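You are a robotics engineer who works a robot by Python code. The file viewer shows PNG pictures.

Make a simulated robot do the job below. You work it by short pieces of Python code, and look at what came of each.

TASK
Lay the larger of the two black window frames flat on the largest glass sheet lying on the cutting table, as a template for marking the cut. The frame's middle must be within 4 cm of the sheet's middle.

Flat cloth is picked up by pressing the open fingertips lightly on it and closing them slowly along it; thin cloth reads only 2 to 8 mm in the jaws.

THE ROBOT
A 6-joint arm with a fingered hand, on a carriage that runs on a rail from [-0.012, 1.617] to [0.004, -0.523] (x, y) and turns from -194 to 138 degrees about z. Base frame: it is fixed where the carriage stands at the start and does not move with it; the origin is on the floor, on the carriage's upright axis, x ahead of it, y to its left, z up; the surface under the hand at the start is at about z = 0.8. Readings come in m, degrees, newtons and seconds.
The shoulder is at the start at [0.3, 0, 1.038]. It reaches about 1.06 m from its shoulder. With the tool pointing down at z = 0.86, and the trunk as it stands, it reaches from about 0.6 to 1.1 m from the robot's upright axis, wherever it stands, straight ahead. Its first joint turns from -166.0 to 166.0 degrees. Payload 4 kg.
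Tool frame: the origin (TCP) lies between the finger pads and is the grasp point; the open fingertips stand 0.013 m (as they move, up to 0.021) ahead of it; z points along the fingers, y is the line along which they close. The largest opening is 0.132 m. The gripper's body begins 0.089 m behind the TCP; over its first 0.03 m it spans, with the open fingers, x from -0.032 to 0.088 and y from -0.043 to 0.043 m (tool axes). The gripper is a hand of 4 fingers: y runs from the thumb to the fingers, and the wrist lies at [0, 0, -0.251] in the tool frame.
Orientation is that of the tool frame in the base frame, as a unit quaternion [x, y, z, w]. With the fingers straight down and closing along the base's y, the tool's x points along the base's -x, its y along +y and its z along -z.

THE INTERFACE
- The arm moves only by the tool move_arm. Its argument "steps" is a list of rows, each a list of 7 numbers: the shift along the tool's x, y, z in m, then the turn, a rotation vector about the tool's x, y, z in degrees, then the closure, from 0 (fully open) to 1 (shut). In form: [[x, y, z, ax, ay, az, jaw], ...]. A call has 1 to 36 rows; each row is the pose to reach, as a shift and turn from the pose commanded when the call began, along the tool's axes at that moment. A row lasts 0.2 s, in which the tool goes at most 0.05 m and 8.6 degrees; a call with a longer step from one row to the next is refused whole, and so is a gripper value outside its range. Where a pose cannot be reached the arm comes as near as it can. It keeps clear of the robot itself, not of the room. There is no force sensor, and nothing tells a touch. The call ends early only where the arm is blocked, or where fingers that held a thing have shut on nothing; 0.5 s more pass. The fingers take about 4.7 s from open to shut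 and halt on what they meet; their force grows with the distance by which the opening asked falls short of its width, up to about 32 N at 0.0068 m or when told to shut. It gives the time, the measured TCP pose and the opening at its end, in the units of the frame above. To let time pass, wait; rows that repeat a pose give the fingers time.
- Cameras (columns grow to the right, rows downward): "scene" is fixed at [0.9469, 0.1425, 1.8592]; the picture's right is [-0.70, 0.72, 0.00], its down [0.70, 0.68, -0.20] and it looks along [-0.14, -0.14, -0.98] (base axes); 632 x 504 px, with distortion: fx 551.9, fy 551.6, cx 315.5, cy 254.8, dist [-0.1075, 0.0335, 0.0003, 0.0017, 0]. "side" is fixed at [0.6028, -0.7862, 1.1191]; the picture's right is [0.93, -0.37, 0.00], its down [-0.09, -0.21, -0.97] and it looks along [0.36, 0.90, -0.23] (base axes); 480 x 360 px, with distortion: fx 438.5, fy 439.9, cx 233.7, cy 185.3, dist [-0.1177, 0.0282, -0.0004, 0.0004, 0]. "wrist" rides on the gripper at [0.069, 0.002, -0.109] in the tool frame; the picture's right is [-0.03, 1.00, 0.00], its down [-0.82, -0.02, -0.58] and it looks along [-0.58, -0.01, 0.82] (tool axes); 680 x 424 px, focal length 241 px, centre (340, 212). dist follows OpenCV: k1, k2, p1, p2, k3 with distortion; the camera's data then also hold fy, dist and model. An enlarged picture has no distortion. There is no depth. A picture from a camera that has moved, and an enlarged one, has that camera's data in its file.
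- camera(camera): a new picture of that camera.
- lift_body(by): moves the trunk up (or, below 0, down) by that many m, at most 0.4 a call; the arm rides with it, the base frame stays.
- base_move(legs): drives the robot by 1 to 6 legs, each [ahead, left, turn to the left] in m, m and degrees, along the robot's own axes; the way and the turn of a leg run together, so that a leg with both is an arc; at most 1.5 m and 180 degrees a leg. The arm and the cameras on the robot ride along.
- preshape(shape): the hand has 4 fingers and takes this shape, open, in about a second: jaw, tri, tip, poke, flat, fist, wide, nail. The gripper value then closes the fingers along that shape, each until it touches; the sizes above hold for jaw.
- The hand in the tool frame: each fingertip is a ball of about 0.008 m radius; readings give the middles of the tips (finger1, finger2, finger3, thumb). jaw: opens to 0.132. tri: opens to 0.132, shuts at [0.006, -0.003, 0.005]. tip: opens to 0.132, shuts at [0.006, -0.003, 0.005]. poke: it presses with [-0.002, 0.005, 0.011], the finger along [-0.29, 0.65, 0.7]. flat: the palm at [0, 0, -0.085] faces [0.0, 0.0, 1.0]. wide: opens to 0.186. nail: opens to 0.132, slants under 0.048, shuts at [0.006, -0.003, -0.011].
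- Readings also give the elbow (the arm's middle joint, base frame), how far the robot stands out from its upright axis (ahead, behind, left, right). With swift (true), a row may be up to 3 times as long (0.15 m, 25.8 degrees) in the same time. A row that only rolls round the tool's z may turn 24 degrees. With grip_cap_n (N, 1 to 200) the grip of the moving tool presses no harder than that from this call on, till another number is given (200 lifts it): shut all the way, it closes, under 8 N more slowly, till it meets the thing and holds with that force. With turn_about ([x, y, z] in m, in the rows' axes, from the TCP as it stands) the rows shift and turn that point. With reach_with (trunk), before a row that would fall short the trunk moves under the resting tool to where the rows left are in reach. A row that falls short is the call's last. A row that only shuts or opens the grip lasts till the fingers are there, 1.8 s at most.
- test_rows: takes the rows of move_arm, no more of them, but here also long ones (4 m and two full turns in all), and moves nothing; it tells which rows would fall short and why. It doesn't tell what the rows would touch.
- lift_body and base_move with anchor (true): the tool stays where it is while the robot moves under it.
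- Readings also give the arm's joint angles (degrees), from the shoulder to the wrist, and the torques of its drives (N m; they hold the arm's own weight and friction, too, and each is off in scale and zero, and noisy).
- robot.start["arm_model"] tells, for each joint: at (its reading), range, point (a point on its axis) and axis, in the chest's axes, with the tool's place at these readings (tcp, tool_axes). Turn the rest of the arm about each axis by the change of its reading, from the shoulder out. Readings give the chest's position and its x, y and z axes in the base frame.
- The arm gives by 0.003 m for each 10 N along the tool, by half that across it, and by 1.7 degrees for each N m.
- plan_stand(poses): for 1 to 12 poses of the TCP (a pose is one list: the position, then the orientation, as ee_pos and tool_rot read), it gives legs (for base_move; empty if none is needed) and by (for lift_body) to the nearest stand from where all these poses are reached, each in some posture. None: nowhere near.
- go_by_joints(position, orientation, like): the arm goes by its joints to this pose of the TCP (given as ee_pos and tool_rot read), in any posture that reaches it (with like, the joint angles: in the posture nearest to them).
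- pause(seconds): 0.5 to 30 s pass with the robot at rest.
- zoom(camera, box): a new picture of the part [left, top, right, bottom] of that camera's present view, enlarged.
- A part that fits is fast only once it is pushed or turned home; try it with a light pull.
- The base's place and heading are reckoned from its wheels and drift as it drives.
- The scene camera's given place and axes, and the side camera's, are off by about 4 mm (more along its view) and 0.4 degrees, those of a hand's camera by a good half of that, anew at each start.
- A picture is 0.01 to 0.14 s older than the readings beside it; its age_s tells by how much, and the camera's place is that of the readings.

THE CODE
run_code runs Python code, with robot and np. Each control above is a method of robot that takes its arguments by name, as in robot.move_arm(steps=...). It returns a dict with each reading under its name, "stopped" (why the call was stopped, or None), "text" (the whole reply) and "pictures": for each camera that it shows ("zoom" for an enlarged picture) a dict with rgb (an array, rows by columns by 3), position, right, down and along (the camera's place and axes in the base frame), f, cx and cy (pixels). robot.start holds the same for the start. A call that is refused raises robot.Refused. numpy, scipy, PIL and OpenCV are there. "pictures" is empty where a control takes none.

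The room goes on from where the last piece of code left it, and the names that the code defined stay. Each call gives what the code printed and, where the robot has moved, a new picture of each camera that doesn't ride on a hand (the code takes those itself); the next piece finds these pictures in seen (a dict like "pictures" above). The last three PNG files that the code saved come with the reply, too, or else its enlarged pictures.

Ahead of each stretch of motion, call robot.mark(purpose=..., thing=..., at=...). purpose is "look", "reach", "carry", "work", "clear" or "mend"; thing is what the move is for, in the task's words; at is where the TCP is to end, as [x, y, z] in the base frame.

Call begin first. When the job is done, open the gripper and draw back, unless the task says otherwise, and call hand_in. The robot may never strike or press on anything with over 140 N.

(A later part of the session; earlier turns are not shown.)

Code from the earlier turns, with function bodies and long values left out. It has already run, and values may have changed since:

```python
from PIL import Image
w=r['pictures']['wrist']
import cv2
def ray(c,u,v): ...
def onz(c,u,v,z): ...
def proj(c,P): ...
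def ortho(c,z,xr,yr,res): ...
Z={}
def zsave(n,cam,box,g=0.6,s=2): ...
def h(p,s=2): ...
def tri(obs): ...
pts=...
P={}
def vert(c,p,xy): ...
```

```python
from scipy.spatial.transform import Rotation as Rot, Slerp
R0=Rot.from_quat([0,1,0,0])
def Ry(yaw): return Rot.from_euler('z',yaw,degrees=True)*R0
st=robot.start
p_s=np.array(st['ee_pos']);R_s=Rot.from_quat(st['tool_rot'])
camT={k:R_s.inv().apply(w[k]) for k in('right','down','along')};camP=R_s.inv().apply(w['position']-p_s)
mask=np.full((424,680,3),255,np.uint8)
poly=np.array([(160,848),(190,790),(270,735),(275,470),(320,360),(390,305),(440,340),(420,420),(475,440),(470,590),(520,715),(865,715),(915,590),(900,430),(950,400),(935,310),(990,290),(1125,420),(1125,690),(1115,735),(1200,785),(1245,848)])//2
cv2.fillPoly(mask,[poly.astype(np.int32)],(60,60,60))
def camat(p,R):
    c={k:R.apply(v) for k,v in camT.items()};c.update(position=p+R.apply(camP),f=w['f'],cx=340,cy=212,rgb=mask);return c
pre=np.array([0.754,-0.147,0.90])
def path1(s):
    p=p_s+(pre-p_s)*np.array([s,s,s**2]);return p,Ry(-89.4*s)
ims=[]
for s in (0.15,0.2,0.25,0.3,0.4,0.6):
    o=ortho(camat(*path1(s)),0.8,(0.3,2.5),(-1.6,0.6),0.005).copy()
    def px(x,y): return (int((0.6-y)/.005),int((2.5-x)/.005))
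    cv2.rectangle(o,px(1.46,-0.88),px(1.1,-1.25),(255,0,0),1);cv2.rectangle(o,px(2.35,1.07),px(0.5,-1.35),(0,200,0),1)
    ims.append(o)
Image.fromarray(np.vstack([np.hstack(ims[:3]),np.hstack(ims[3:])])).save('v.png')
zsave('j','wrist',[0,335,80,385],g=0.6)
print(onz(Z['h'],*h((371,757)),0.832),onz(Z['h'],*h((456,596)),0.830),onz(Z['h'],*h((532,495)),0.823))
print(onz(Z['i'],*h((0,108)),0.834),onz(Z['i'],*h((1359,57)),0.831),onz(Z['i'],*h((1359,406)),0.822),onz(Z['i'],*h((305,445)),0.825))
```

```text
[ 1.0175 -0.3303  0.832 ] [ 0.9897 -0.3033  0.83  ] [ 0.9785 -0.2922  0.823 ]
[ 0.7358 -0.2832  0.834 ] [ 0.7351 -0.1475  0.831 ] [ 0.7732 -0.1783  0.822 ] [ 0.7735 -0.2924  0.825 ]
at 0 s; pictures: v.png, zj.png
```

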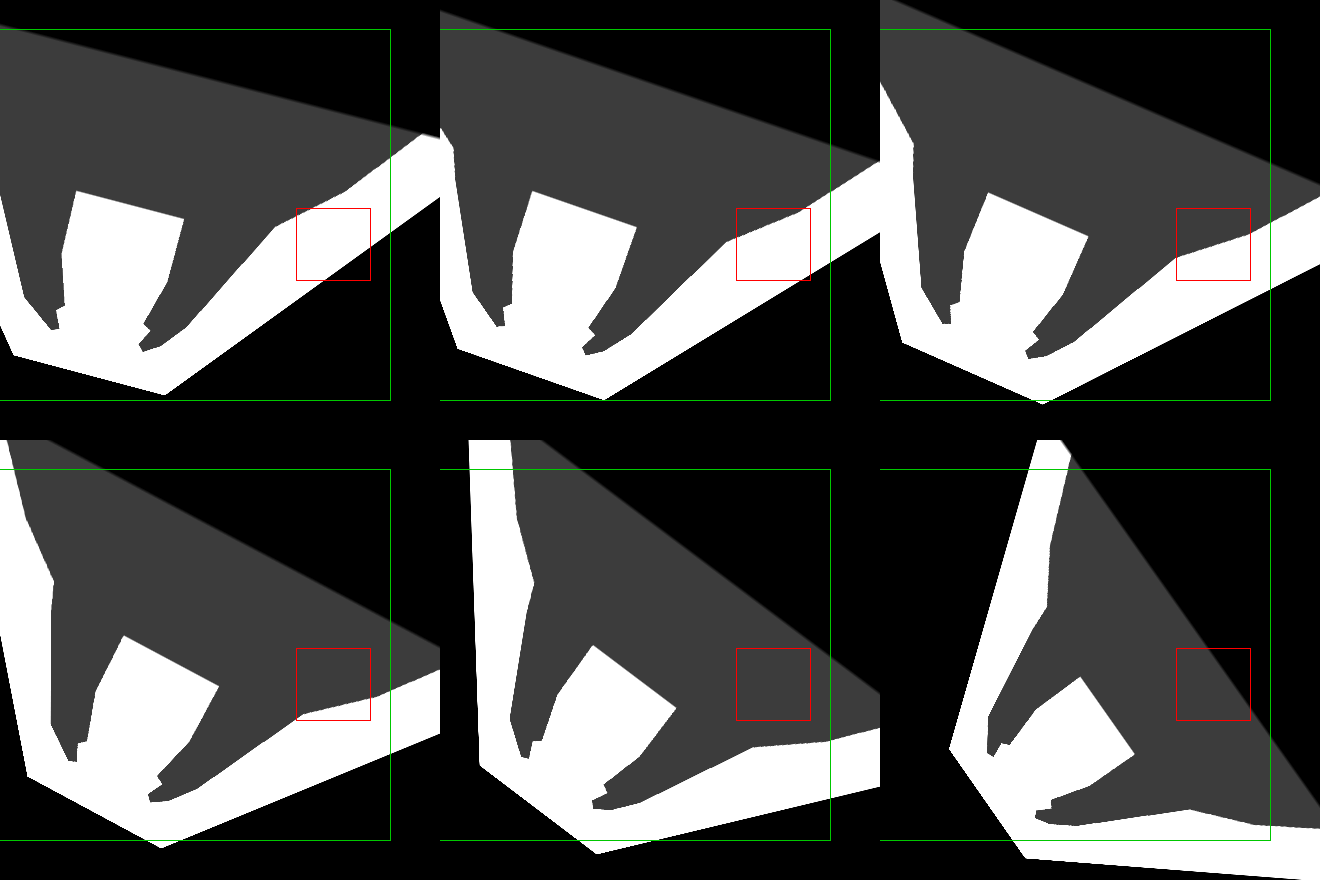

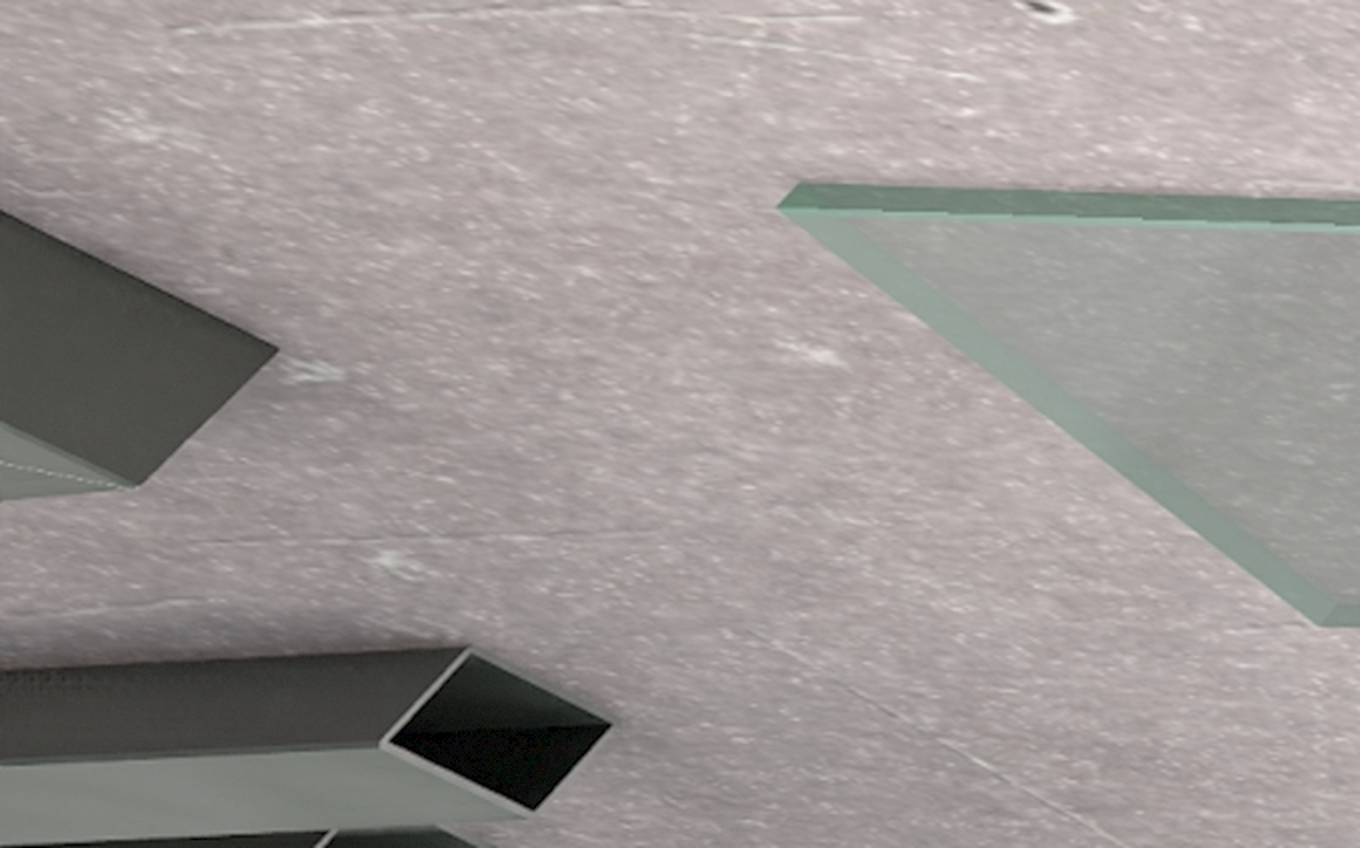

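```python
cmd=dict(p=p_s.copy(),R=R0)
def rows(poses):
    out=[]
    for p,R,j in poses:
        out.append([*map(float,cmd['R'].inv().apply(np.array(p)-cmd['p'])),*map(float,(cmd['R'].inv()*R).as_rotvec(degrees=True)),float(j)])
    return out
def show(r):
    R=Rot.from_quat(r['tool_rot'])
    print('t',r['t'],'stopped',r['stopped'],'pos',r['ee_pos'],'cmd',cmd['p'],'roterr',(R*cmd['R'].inv()).as_rotvec(degrees=True),'open',r['opening'])
    print('  q',r['joint angles'],'tau',r['joint torques']);print('  tips',r['fingertips'])
def go(poses,**kw):
    r=robot.move_arm(steps=rows(poses),**kw)
    cmd['p']=np.array(poses[-1][0],float);cmd['R']=poses[-1][1]
    show(r)
    if r['stopped']: print(r['text'])
    return r
print(robot.test_rows(steps=rows([(pre,Ry(-89.4),0),([0.754,-0.147,0.82],Ry(-89.4),0),([0.754,-0.147,0.92],Ry(-89.4),0),([0.917,0.16,0.92],Ry(-3),0),([0.917,0.16,0.82],Ry(-3),0)]))['text'])
robot.mark(purpose='reach',thing='larger black window frame',at=[0.754,-0.147,0.82])
r=go([(*path1(s),0) for s in (0.04,0.11,0.17)])
w1=robot.camera(camera='wrist')['pictures']['wrist']
Image.fromarray(w1['rgb']).resize((1360,848),Image.LANCZOS).save('w1.png')
Image.fromarray(ortho(w1,0.8,(0.3,2.5),(-1.6,1.2),0.003)).save('o1.png')
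zsave('k','wrist',[0,280,200,404],g=0.7)
```

```text
every row is in reach
fingertips at the last pose, as now bent (base frame): [[0.903, 0.235, 0.815], [0.939, 0.233, 0.815], [0.932, 0.085, 0.815], [0.896, 0.087, 0.815]]
t 1.1 stopped None pos [0.7321, 0.1231, 1.0567] cmd [0.7313 0.1229 1.0566] roterr [0.1288 0.0985 0.1375] open 0.132
  q [-15.8, 8.0, 0.0, 110.4, 0.3, 61.6, -59.3] tau [-0.22, -12.7, 0.41, -7.73, 0.03, 0.16, -0.03]
  tips [[0.018, 0.074, 0.0052], [-0.0182, 0.0739, 0.0051], [-0.0184, -0.0749, 0.0051], [0.0178, -0.0735, 0.0053]]
at 1 s; pictures: scene, side, w1.png, o1.png, zk.png
```

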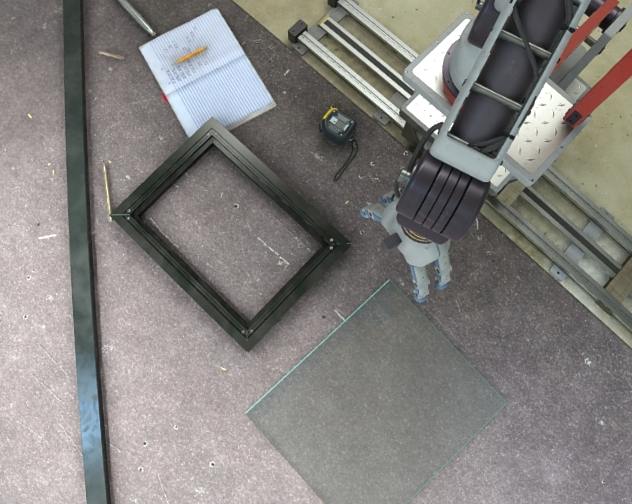

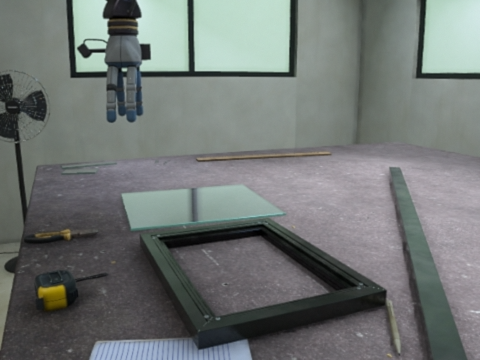

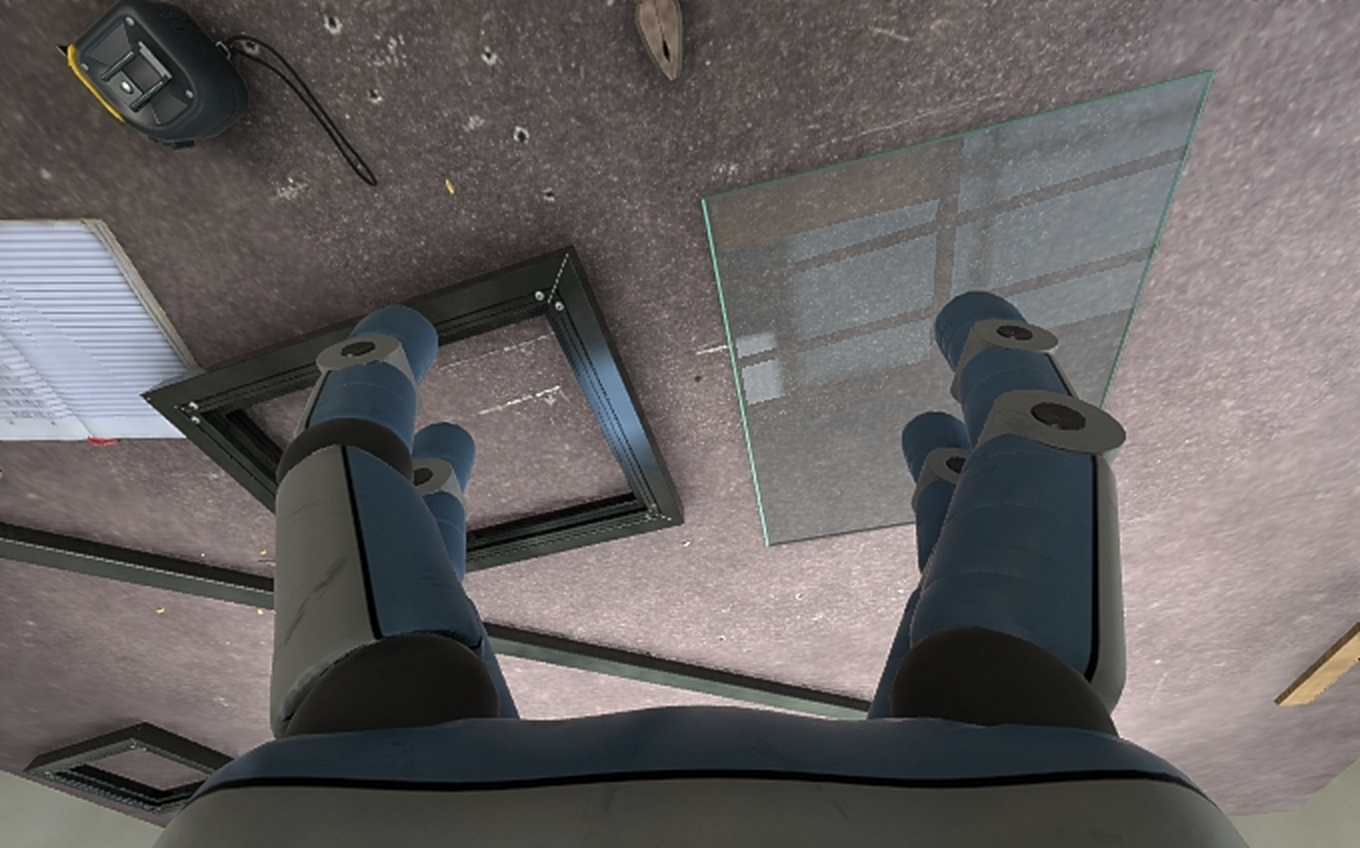

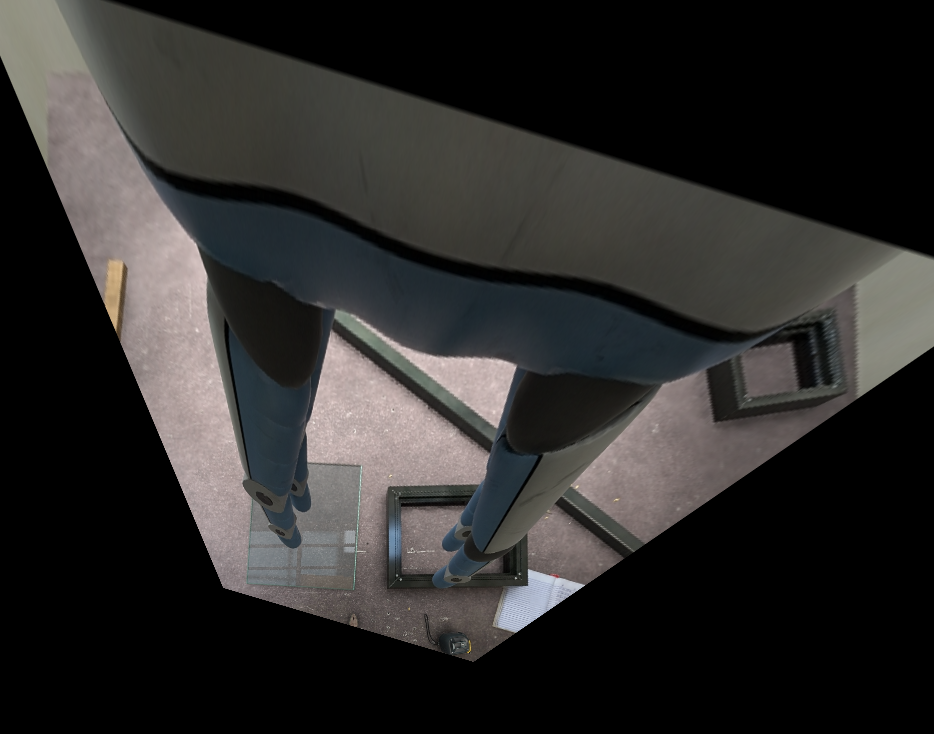

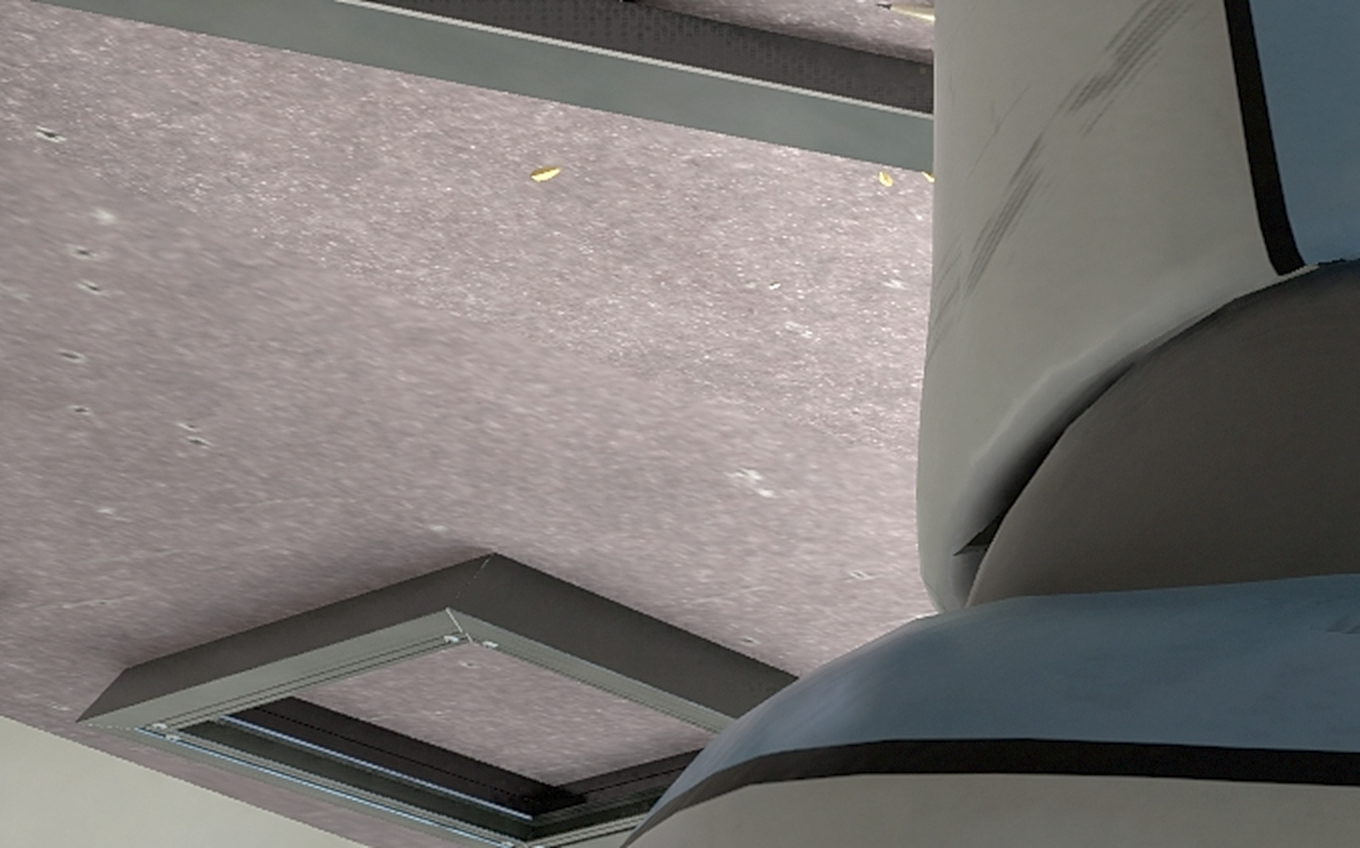

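```python
a=onz(Z['k'],*h((494,553)),0.802);b=onz(Z['k'],*h((126,669)),0.802);c=onz(Z['j'],*h((279,349)),0.802)
print('far frame',a,b,c,np.linalg.norm(a-b),np.linalg.norm(a-c))
zsave('l','wrist',[55,160,155,222],g=0.6)
zsave('m','wrist',[255,90,365,158],g=0.6)
zsave('n','wrist',[300,230,400,292],g=0.6)
```

```text
far frame [ 1.2342 -0.9378  0.802 ] [ 1.2809 -1.2404  0.802 ] [ 1.4635 -0.8917  0.802 ] 0.30614413946201746 0.23388939279710957
at 1 s; pictures: zl.png, zm.png, zn.png
```

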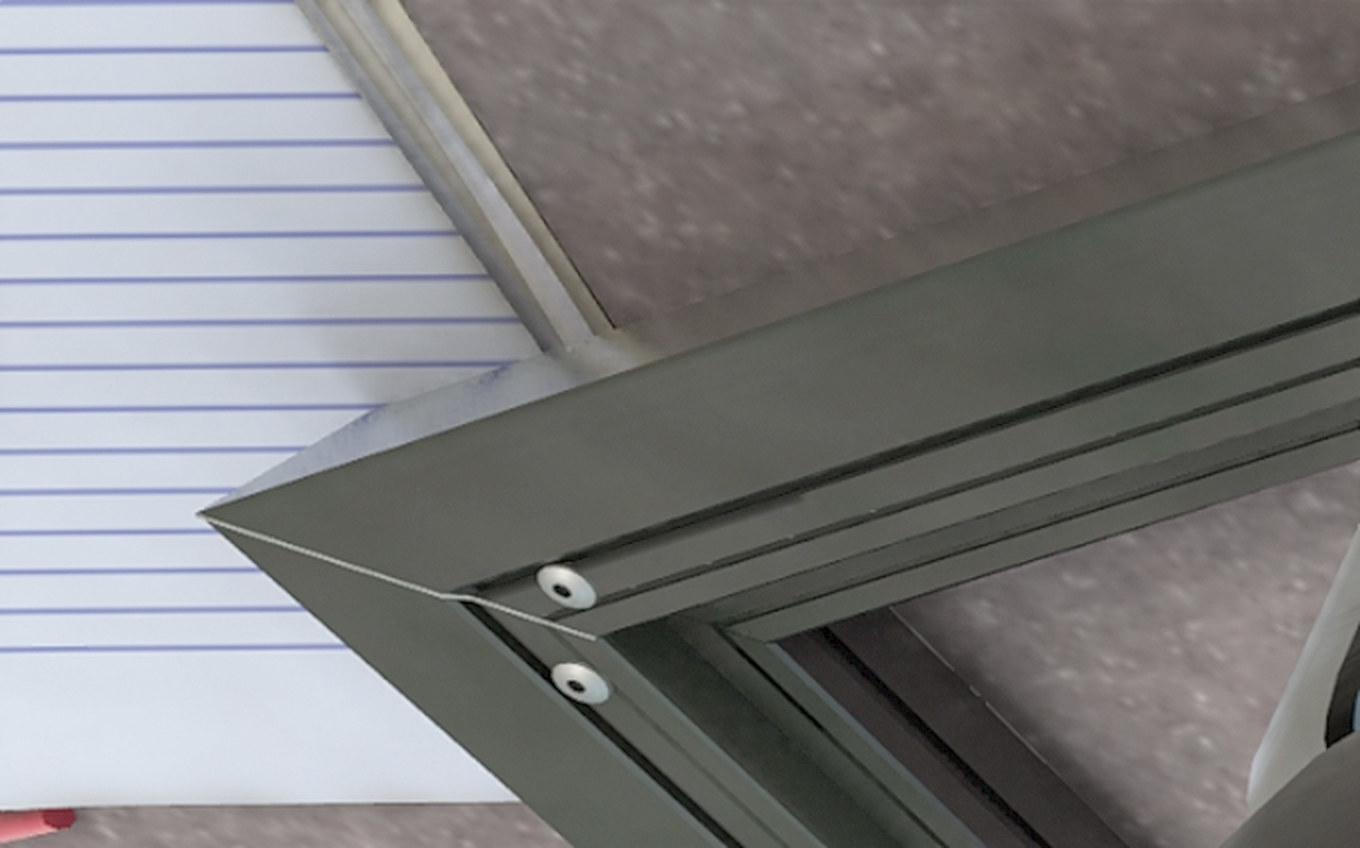

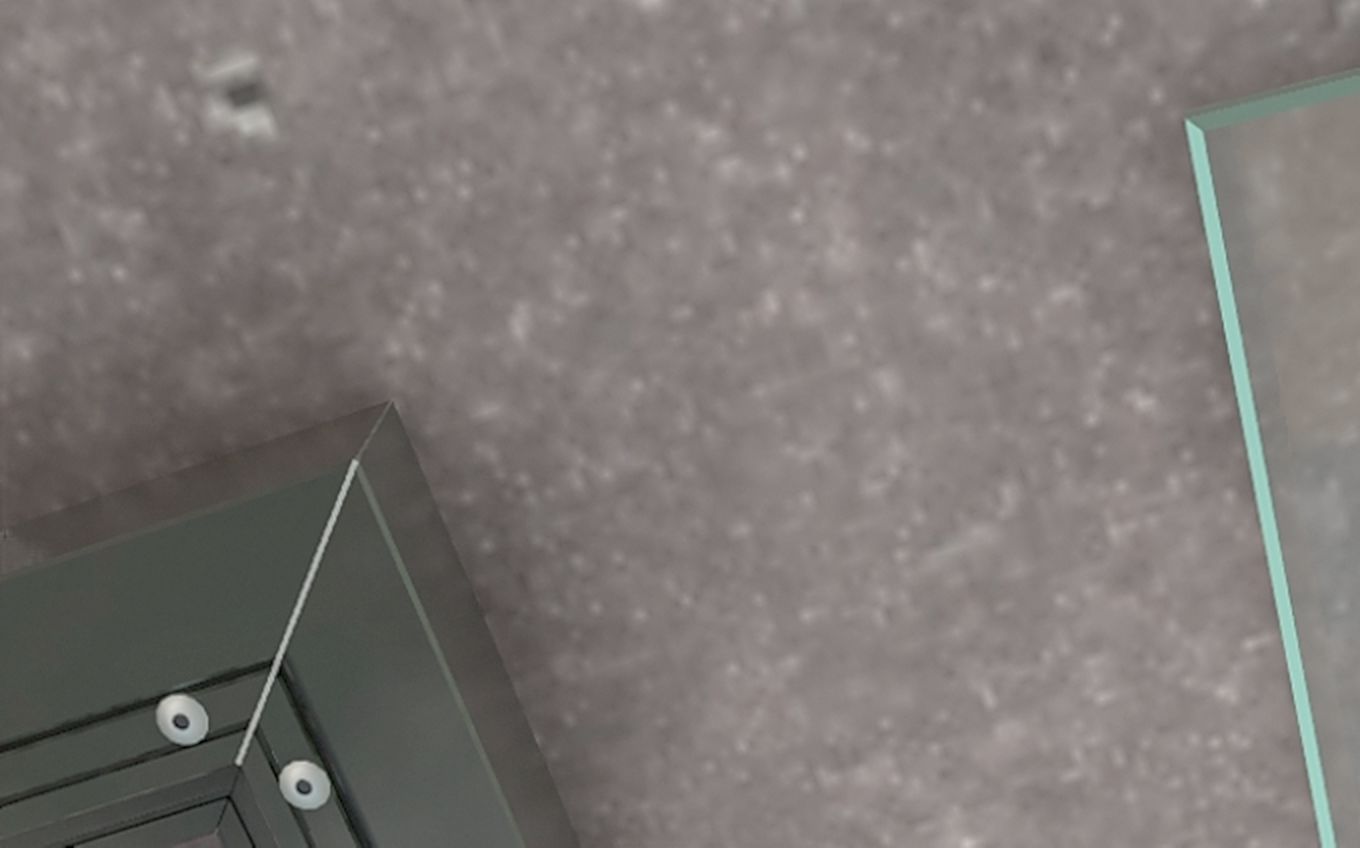

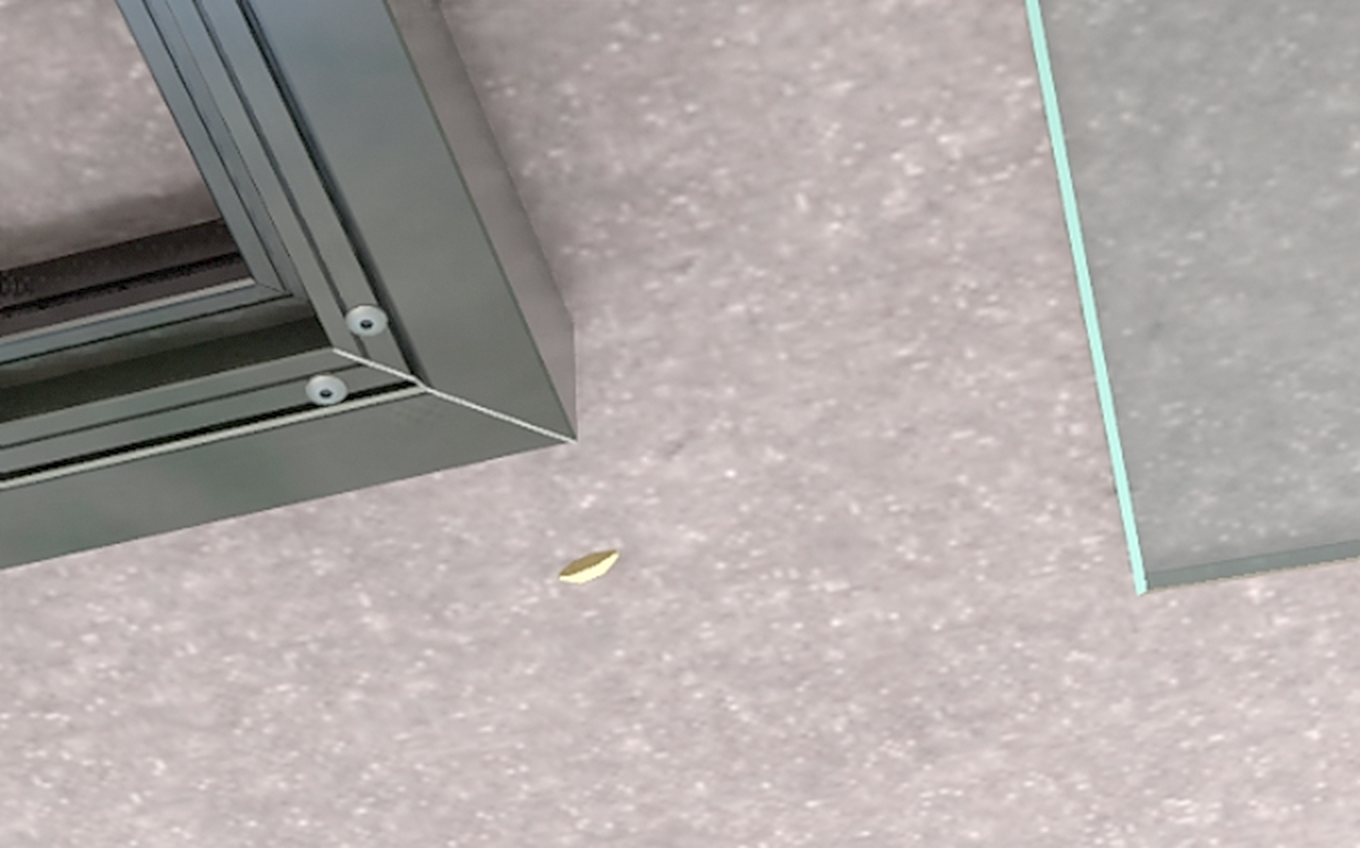

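```python
F1,e1=tri([(Z['l'],h((197,513))),(Z['a'],h((226,453)))])
F2,e2=tri([(Z['m'],h((356,461))),(Z['c'],h((837,189))),(Z['b'],h((110,298)))])
F3,e3=tri([(Z['n'],h((577,440))),(Z['b'],h((792,211)))])
F4,e4=tri([(Z['h'],h((371,757))),(Z['f'],h((678,275)))])
print(F1,e1,F2,e2,F3,e3,F4,e4)
print(np.linalg.norm(F1-F2),np.linalg.norm(F3-F4),np.linalg.norm(F2-F3),np.linalg.norm(F1-F4))
yaw=-89.5
pre=np.array([0.754,-0.146,0.865])
p0=cmd['p'].copy();y0=-89.4*0.17
N=13;poses=[]
for i in range(1,N+1):
    t=i/N;s=0.5*t+0.5*(3*t*t-2*t**3)
    sxy=1-(1-s)**1.35
    p=p0+(pre-p0)*np.array([sxy,sxy,s**1.5])
    poses.append((p,Ry(y0+(yaw-y0)*sxy),0.42*t))
rr=np.array([[0]*7]+rows(poses));print(np.linalg.norm(np.diff(rr[:,:3],axis=0),axis=1).max(),np.abs(np.diff(rr[:,5])).max())
r=go(poses)
w2=robot.camera(camera='wrist')['pictures']['wrist']
Image.fromarray(w2['rgb']).resize((1360,848),Image.LANCZOS).save('w2.png')
zsave('o','side',[90,160,270,295],g=0.7)
```

```text
[ 0.7366 -0.3402  0.8296] [0.002, 0.002] [0.7341 0.0428 0.8264] [0.0013, 0.0009, 0.0011] [1.0174 0.0447 0.8262] [0.0001, 0.0001] [ 1.0219 -0.3368  0.8275] [0.0002, 0.0002]
0.38301184958158085 0.38159133282340774 0.2833228900148609 0.2853749428472532
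0.03367331763694709 7.969630622466987
t 4.2 stopped None pos [0.7547, -0.1468, 0.8646] cmd [ 0.754 -0.146  0.865] roterr [ 0.1614  0.1628 -0.0138] open 0.0771
  q [17.8, 26.7, 0.0, 117.7, 0.1, 35.7, -18.6] tau [-0.12, -17.49, 0.35, -5.88, -0.02, 0.06, -0.01]
  tips [[0.0179, 0.0451, 0.0055], [-0.0174, 0.044, 0.0042], [-0.0178, -0.045, 0.0052], [0.0184, -0.046, 0.0057]]
at 4 s; pictures: scene, side, w2.png, zo.png
```

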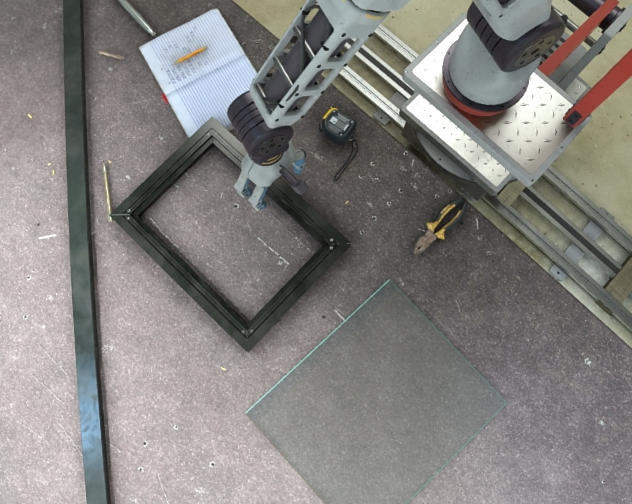

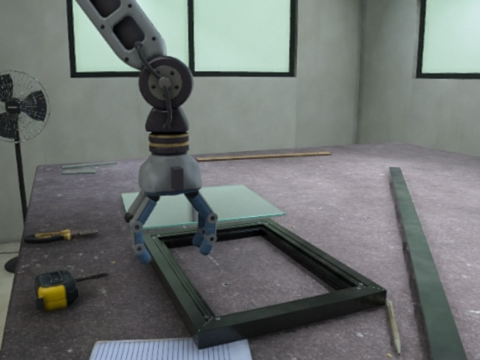

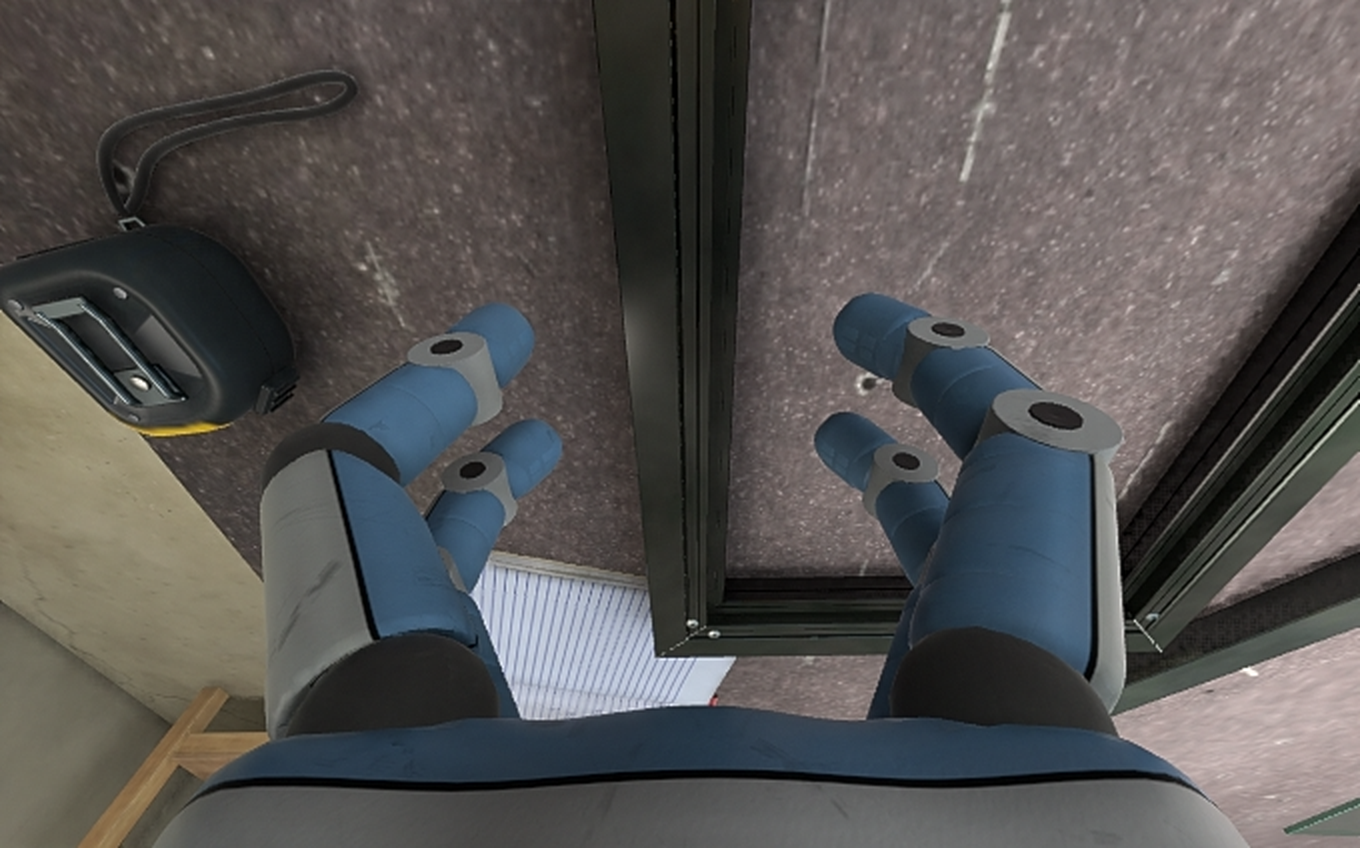

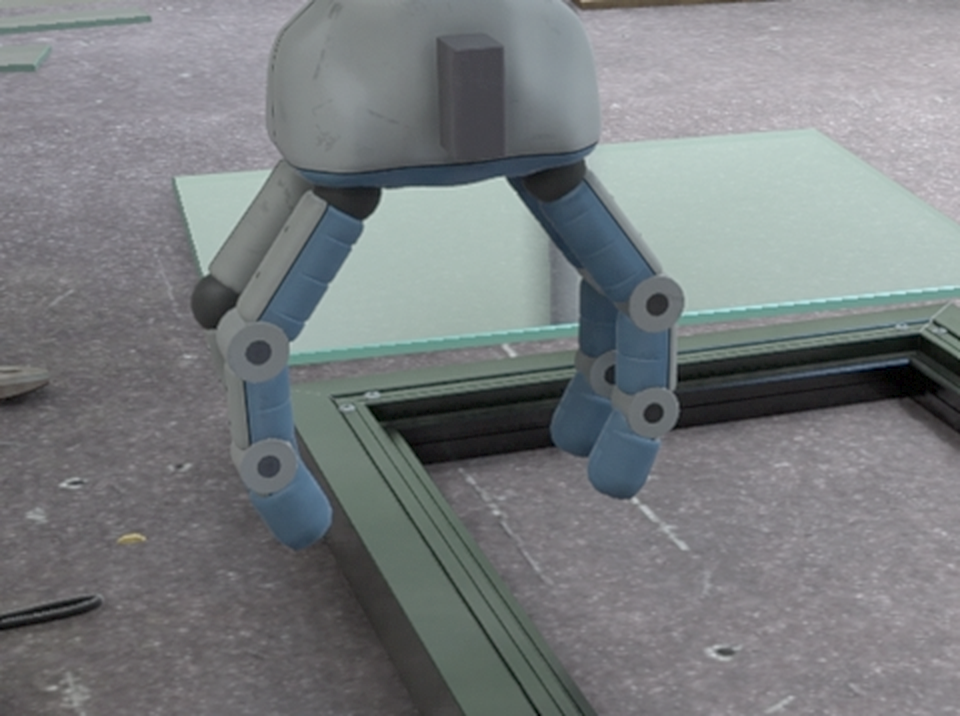

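```python
for p,z in [((593,0),.827),((628,340),.828),((655,656),.830),((752,0),.818),((736,340),.819),((723,600),.821),((1161,651),.828)]: print(p,onz(w2,*h(p),z))
print('F1',tri([(w2,h((655,656))),(Z['l'],h((197,513))),(Z['a'],h((226,453)))]))
print('F4',tri([(w2,h((1161,651))),(Z['h'],h((371,757))),(Z['f'],h((678,275)))]))
print('hole',tri([(w2,h((868,383))),(w,h((264,348)))]),tri([(w2,h((868,383))),(Z['o'],h((724,653)))]),tri([(w2,h((868,383))),(w,h((264,348))),(Z['o'],h((724,653)))]))
# check of cameras against fingertips
Rm=Rot.from_quat(r['tool_rot']);T=np.array(r['ee_pos'])+Rm.apply(np.array(r['fingertips']))
print(T);print(proj(Z['o'],T)*2+.5);print(proj(w2,T)*2+.5)
print(Z['o']['f']*2/np.linalg.norm(T[1]-Z['o']['position']))
```

```text
(593, 0) [ 0.735  -0.0607  0.827 ]
(628, 340) [ 0.7366 -0.1461  0.828 ]
(655, 656) [ 0.7372 -0.3372  0.83  ]
(752, 0) [ 0.7728 -0.0603  0.818 ]
(736, 340) [ 0.7736 -0.1508  0.819 ]
(723, 600) [ 0.7743 -0.299   0.821 ]
(1161, 651) [ 1.019  -0.3383  0.828 ]
F1 (array([ 0.7368, -0.3398,  0.8292]), [0.0007, 0.0021, 0.0021])
F4 (array([ 1.021 , -0.3379,  0.8277]), [0.0017, 0.0015, 0.0003])
hole (array([ 0.8354, -0.1848,  0.7921]), [0.0001, 0.0001]) (array([ 0.8309, -0.1792,  0.8014]), [0.0005, 0.0005]) (array([ 0.8314, -0.1782,  0.8006]), [0.0013, 0.0012, 0.0005])
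[[ 0.7996 -0.1285  0.859 ]
 [ 0.7988 -0.1638  0.8602]
 [ 0.7098 -0.165   0.8595]
 [ 0.7085 -0.1288  0.8591]]
[[575.218  434.0253]
 [607.0307 469.5155]
 [313.4567 516.144 ]
 [286.2431 474.2201]]
[[856.2694 326.7017]
 [831.4166 439.2432]
 [534.6011 443.5952]
 [503.6287 331.9324]]
3264.37038867391
at 4 s; pictures: none, as the robot has not moved
```

```python
G=np.array([0.7545,-0.147,0.8172]);Rg=Ry(-89.55)
p0=cmd['p'].copy()
poses=[(p0+(G-p0)*s,Rg,j) for s,j in [(0.25,0.45),(0.55,0.48),(0.8,0.51),(0.95,0.54),(1,0.57)]]+[(G,Rg,1.0),(G,Rg,1.0)]
r=go(poses)
w3=robot.camera(camera='wrist')['pictures']['wrist']
Image.fromarray(w3['rgb']).resize((1360,848),Image.LANCZOS).save('w3.png')
zsave('p','side',[110,220,250,325],g=0.7)
r_grip=r
```

```text
t 7.7 stopped None pos [0.7558, -0.1477, 0.8172] cmd [ 0.7545 -0.147   0.8172] roterr [0.0807 0.0814 0.1983] open 0.0364
  q [18.0, 32.1, 0.0, 118.4, 0.2, 29.7, -18.8] tau [0.1, -19.25, 0.22, -5.24, 0.15, 0.19, -0.06]
  tips [[0.0188, 0.0223, 0.0033], [-0.0184, 0.0221, 0.0042], [-0.0183, -0.0266, 0.0046], [0.0184, -0.0256, 0.0039]]
at 8 s; pictures: scene, side, w3.png, zp.png
```

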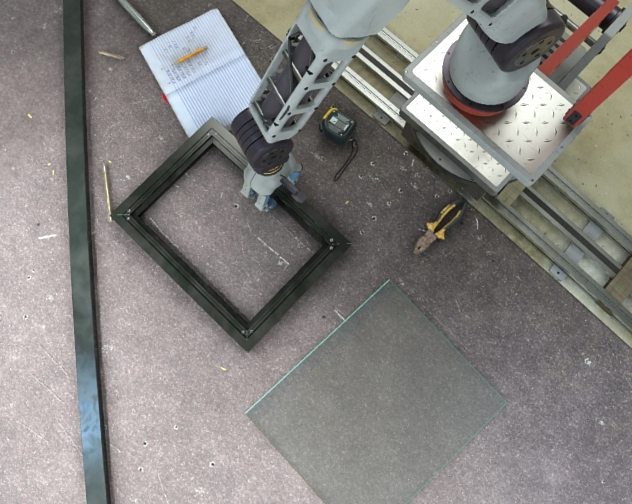

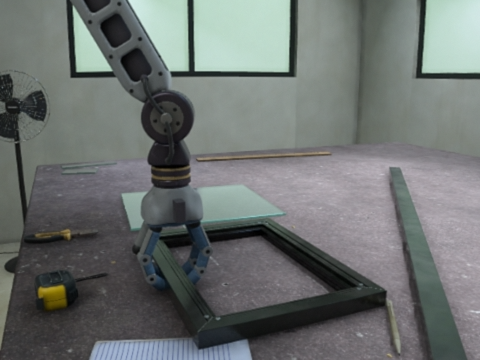

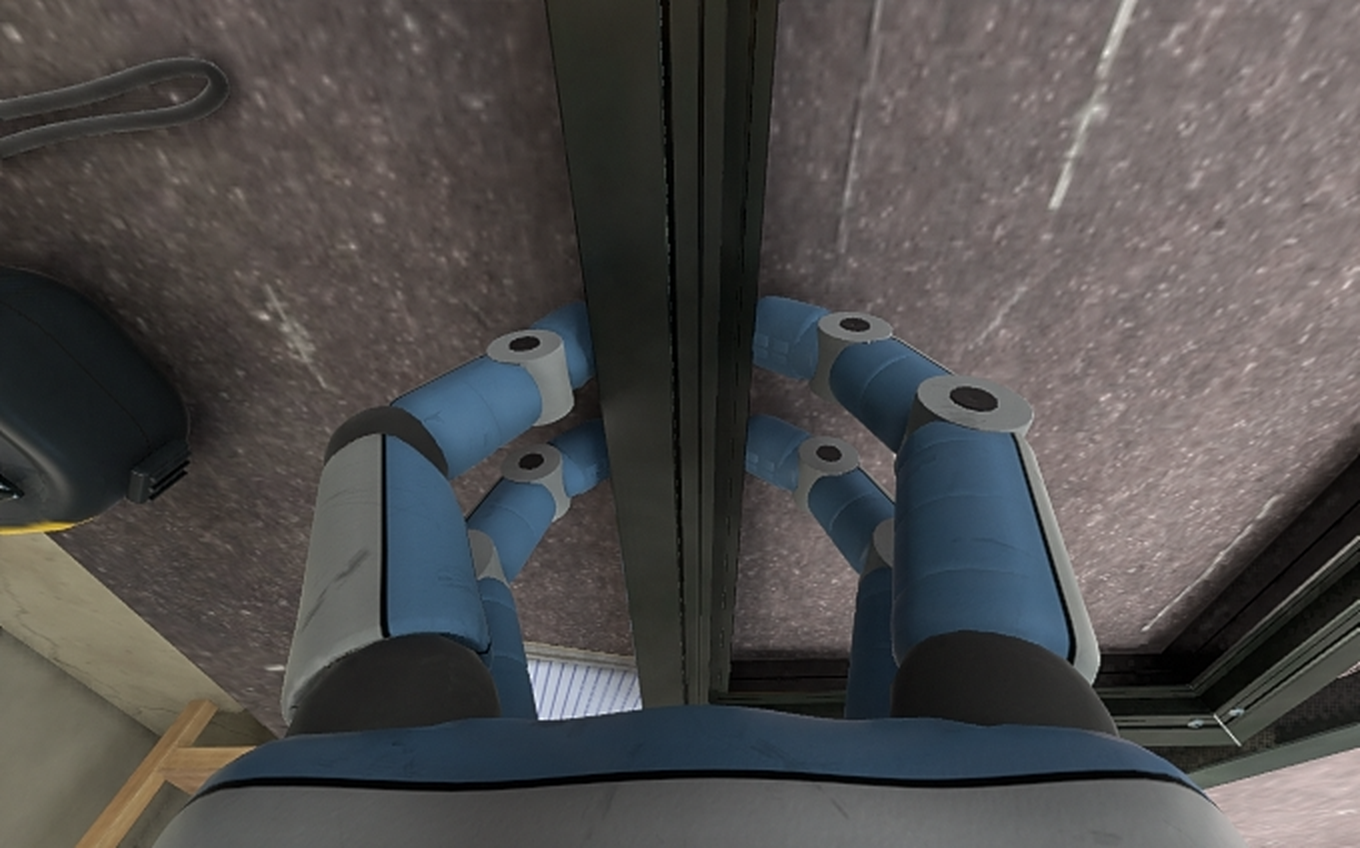

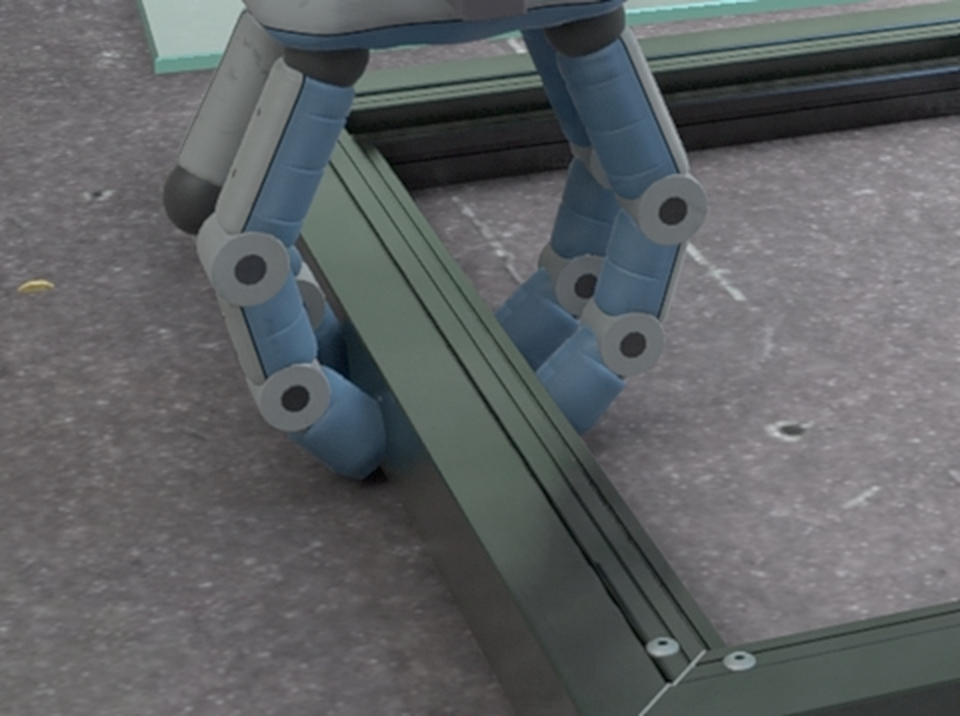

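```python
robot.mark(purpose='carry',thing='larger black window frame',at=[0.917,0.165,0.82])
r=go([(G+[0,0,dz],Rg,1.0) for dz in (0.003,0.008,0.015,0.023,0.031,0.039,0.045)])
w4=robot.camera(camera='wrist')['pictures']['wrist']
Image.fromarray(w4['rgb']).resize((1360,848),Image.LANCZOS).save('w4.png')
zsave('q','side',[110,150,400,360],g=0.7,s=3)
```

```text
t 9.5 stopped None pos [0.7551, -0.1475, 0.8628] cmd [ 0.7545 -0.147   0.8622] roterr [-0.1634  0.3235  0.1983] open 0.0364
  q [17.9, 27.1, 0.0, 117.4, -0.3, 35.8, -18.3] tau [0.41, -20.33, 0.36, -7.55, 0.32, -0.56, -0.04]
  tips [[0.0177, 0.0233, 0.005], [-0.0186, 0.0237, 0.0049], [-0.0185, -0.025, 0.0034], [0.0178, -0.0238, 0.003]]
at 10 s; pictures: scene, side, w4.png, zq.png
```

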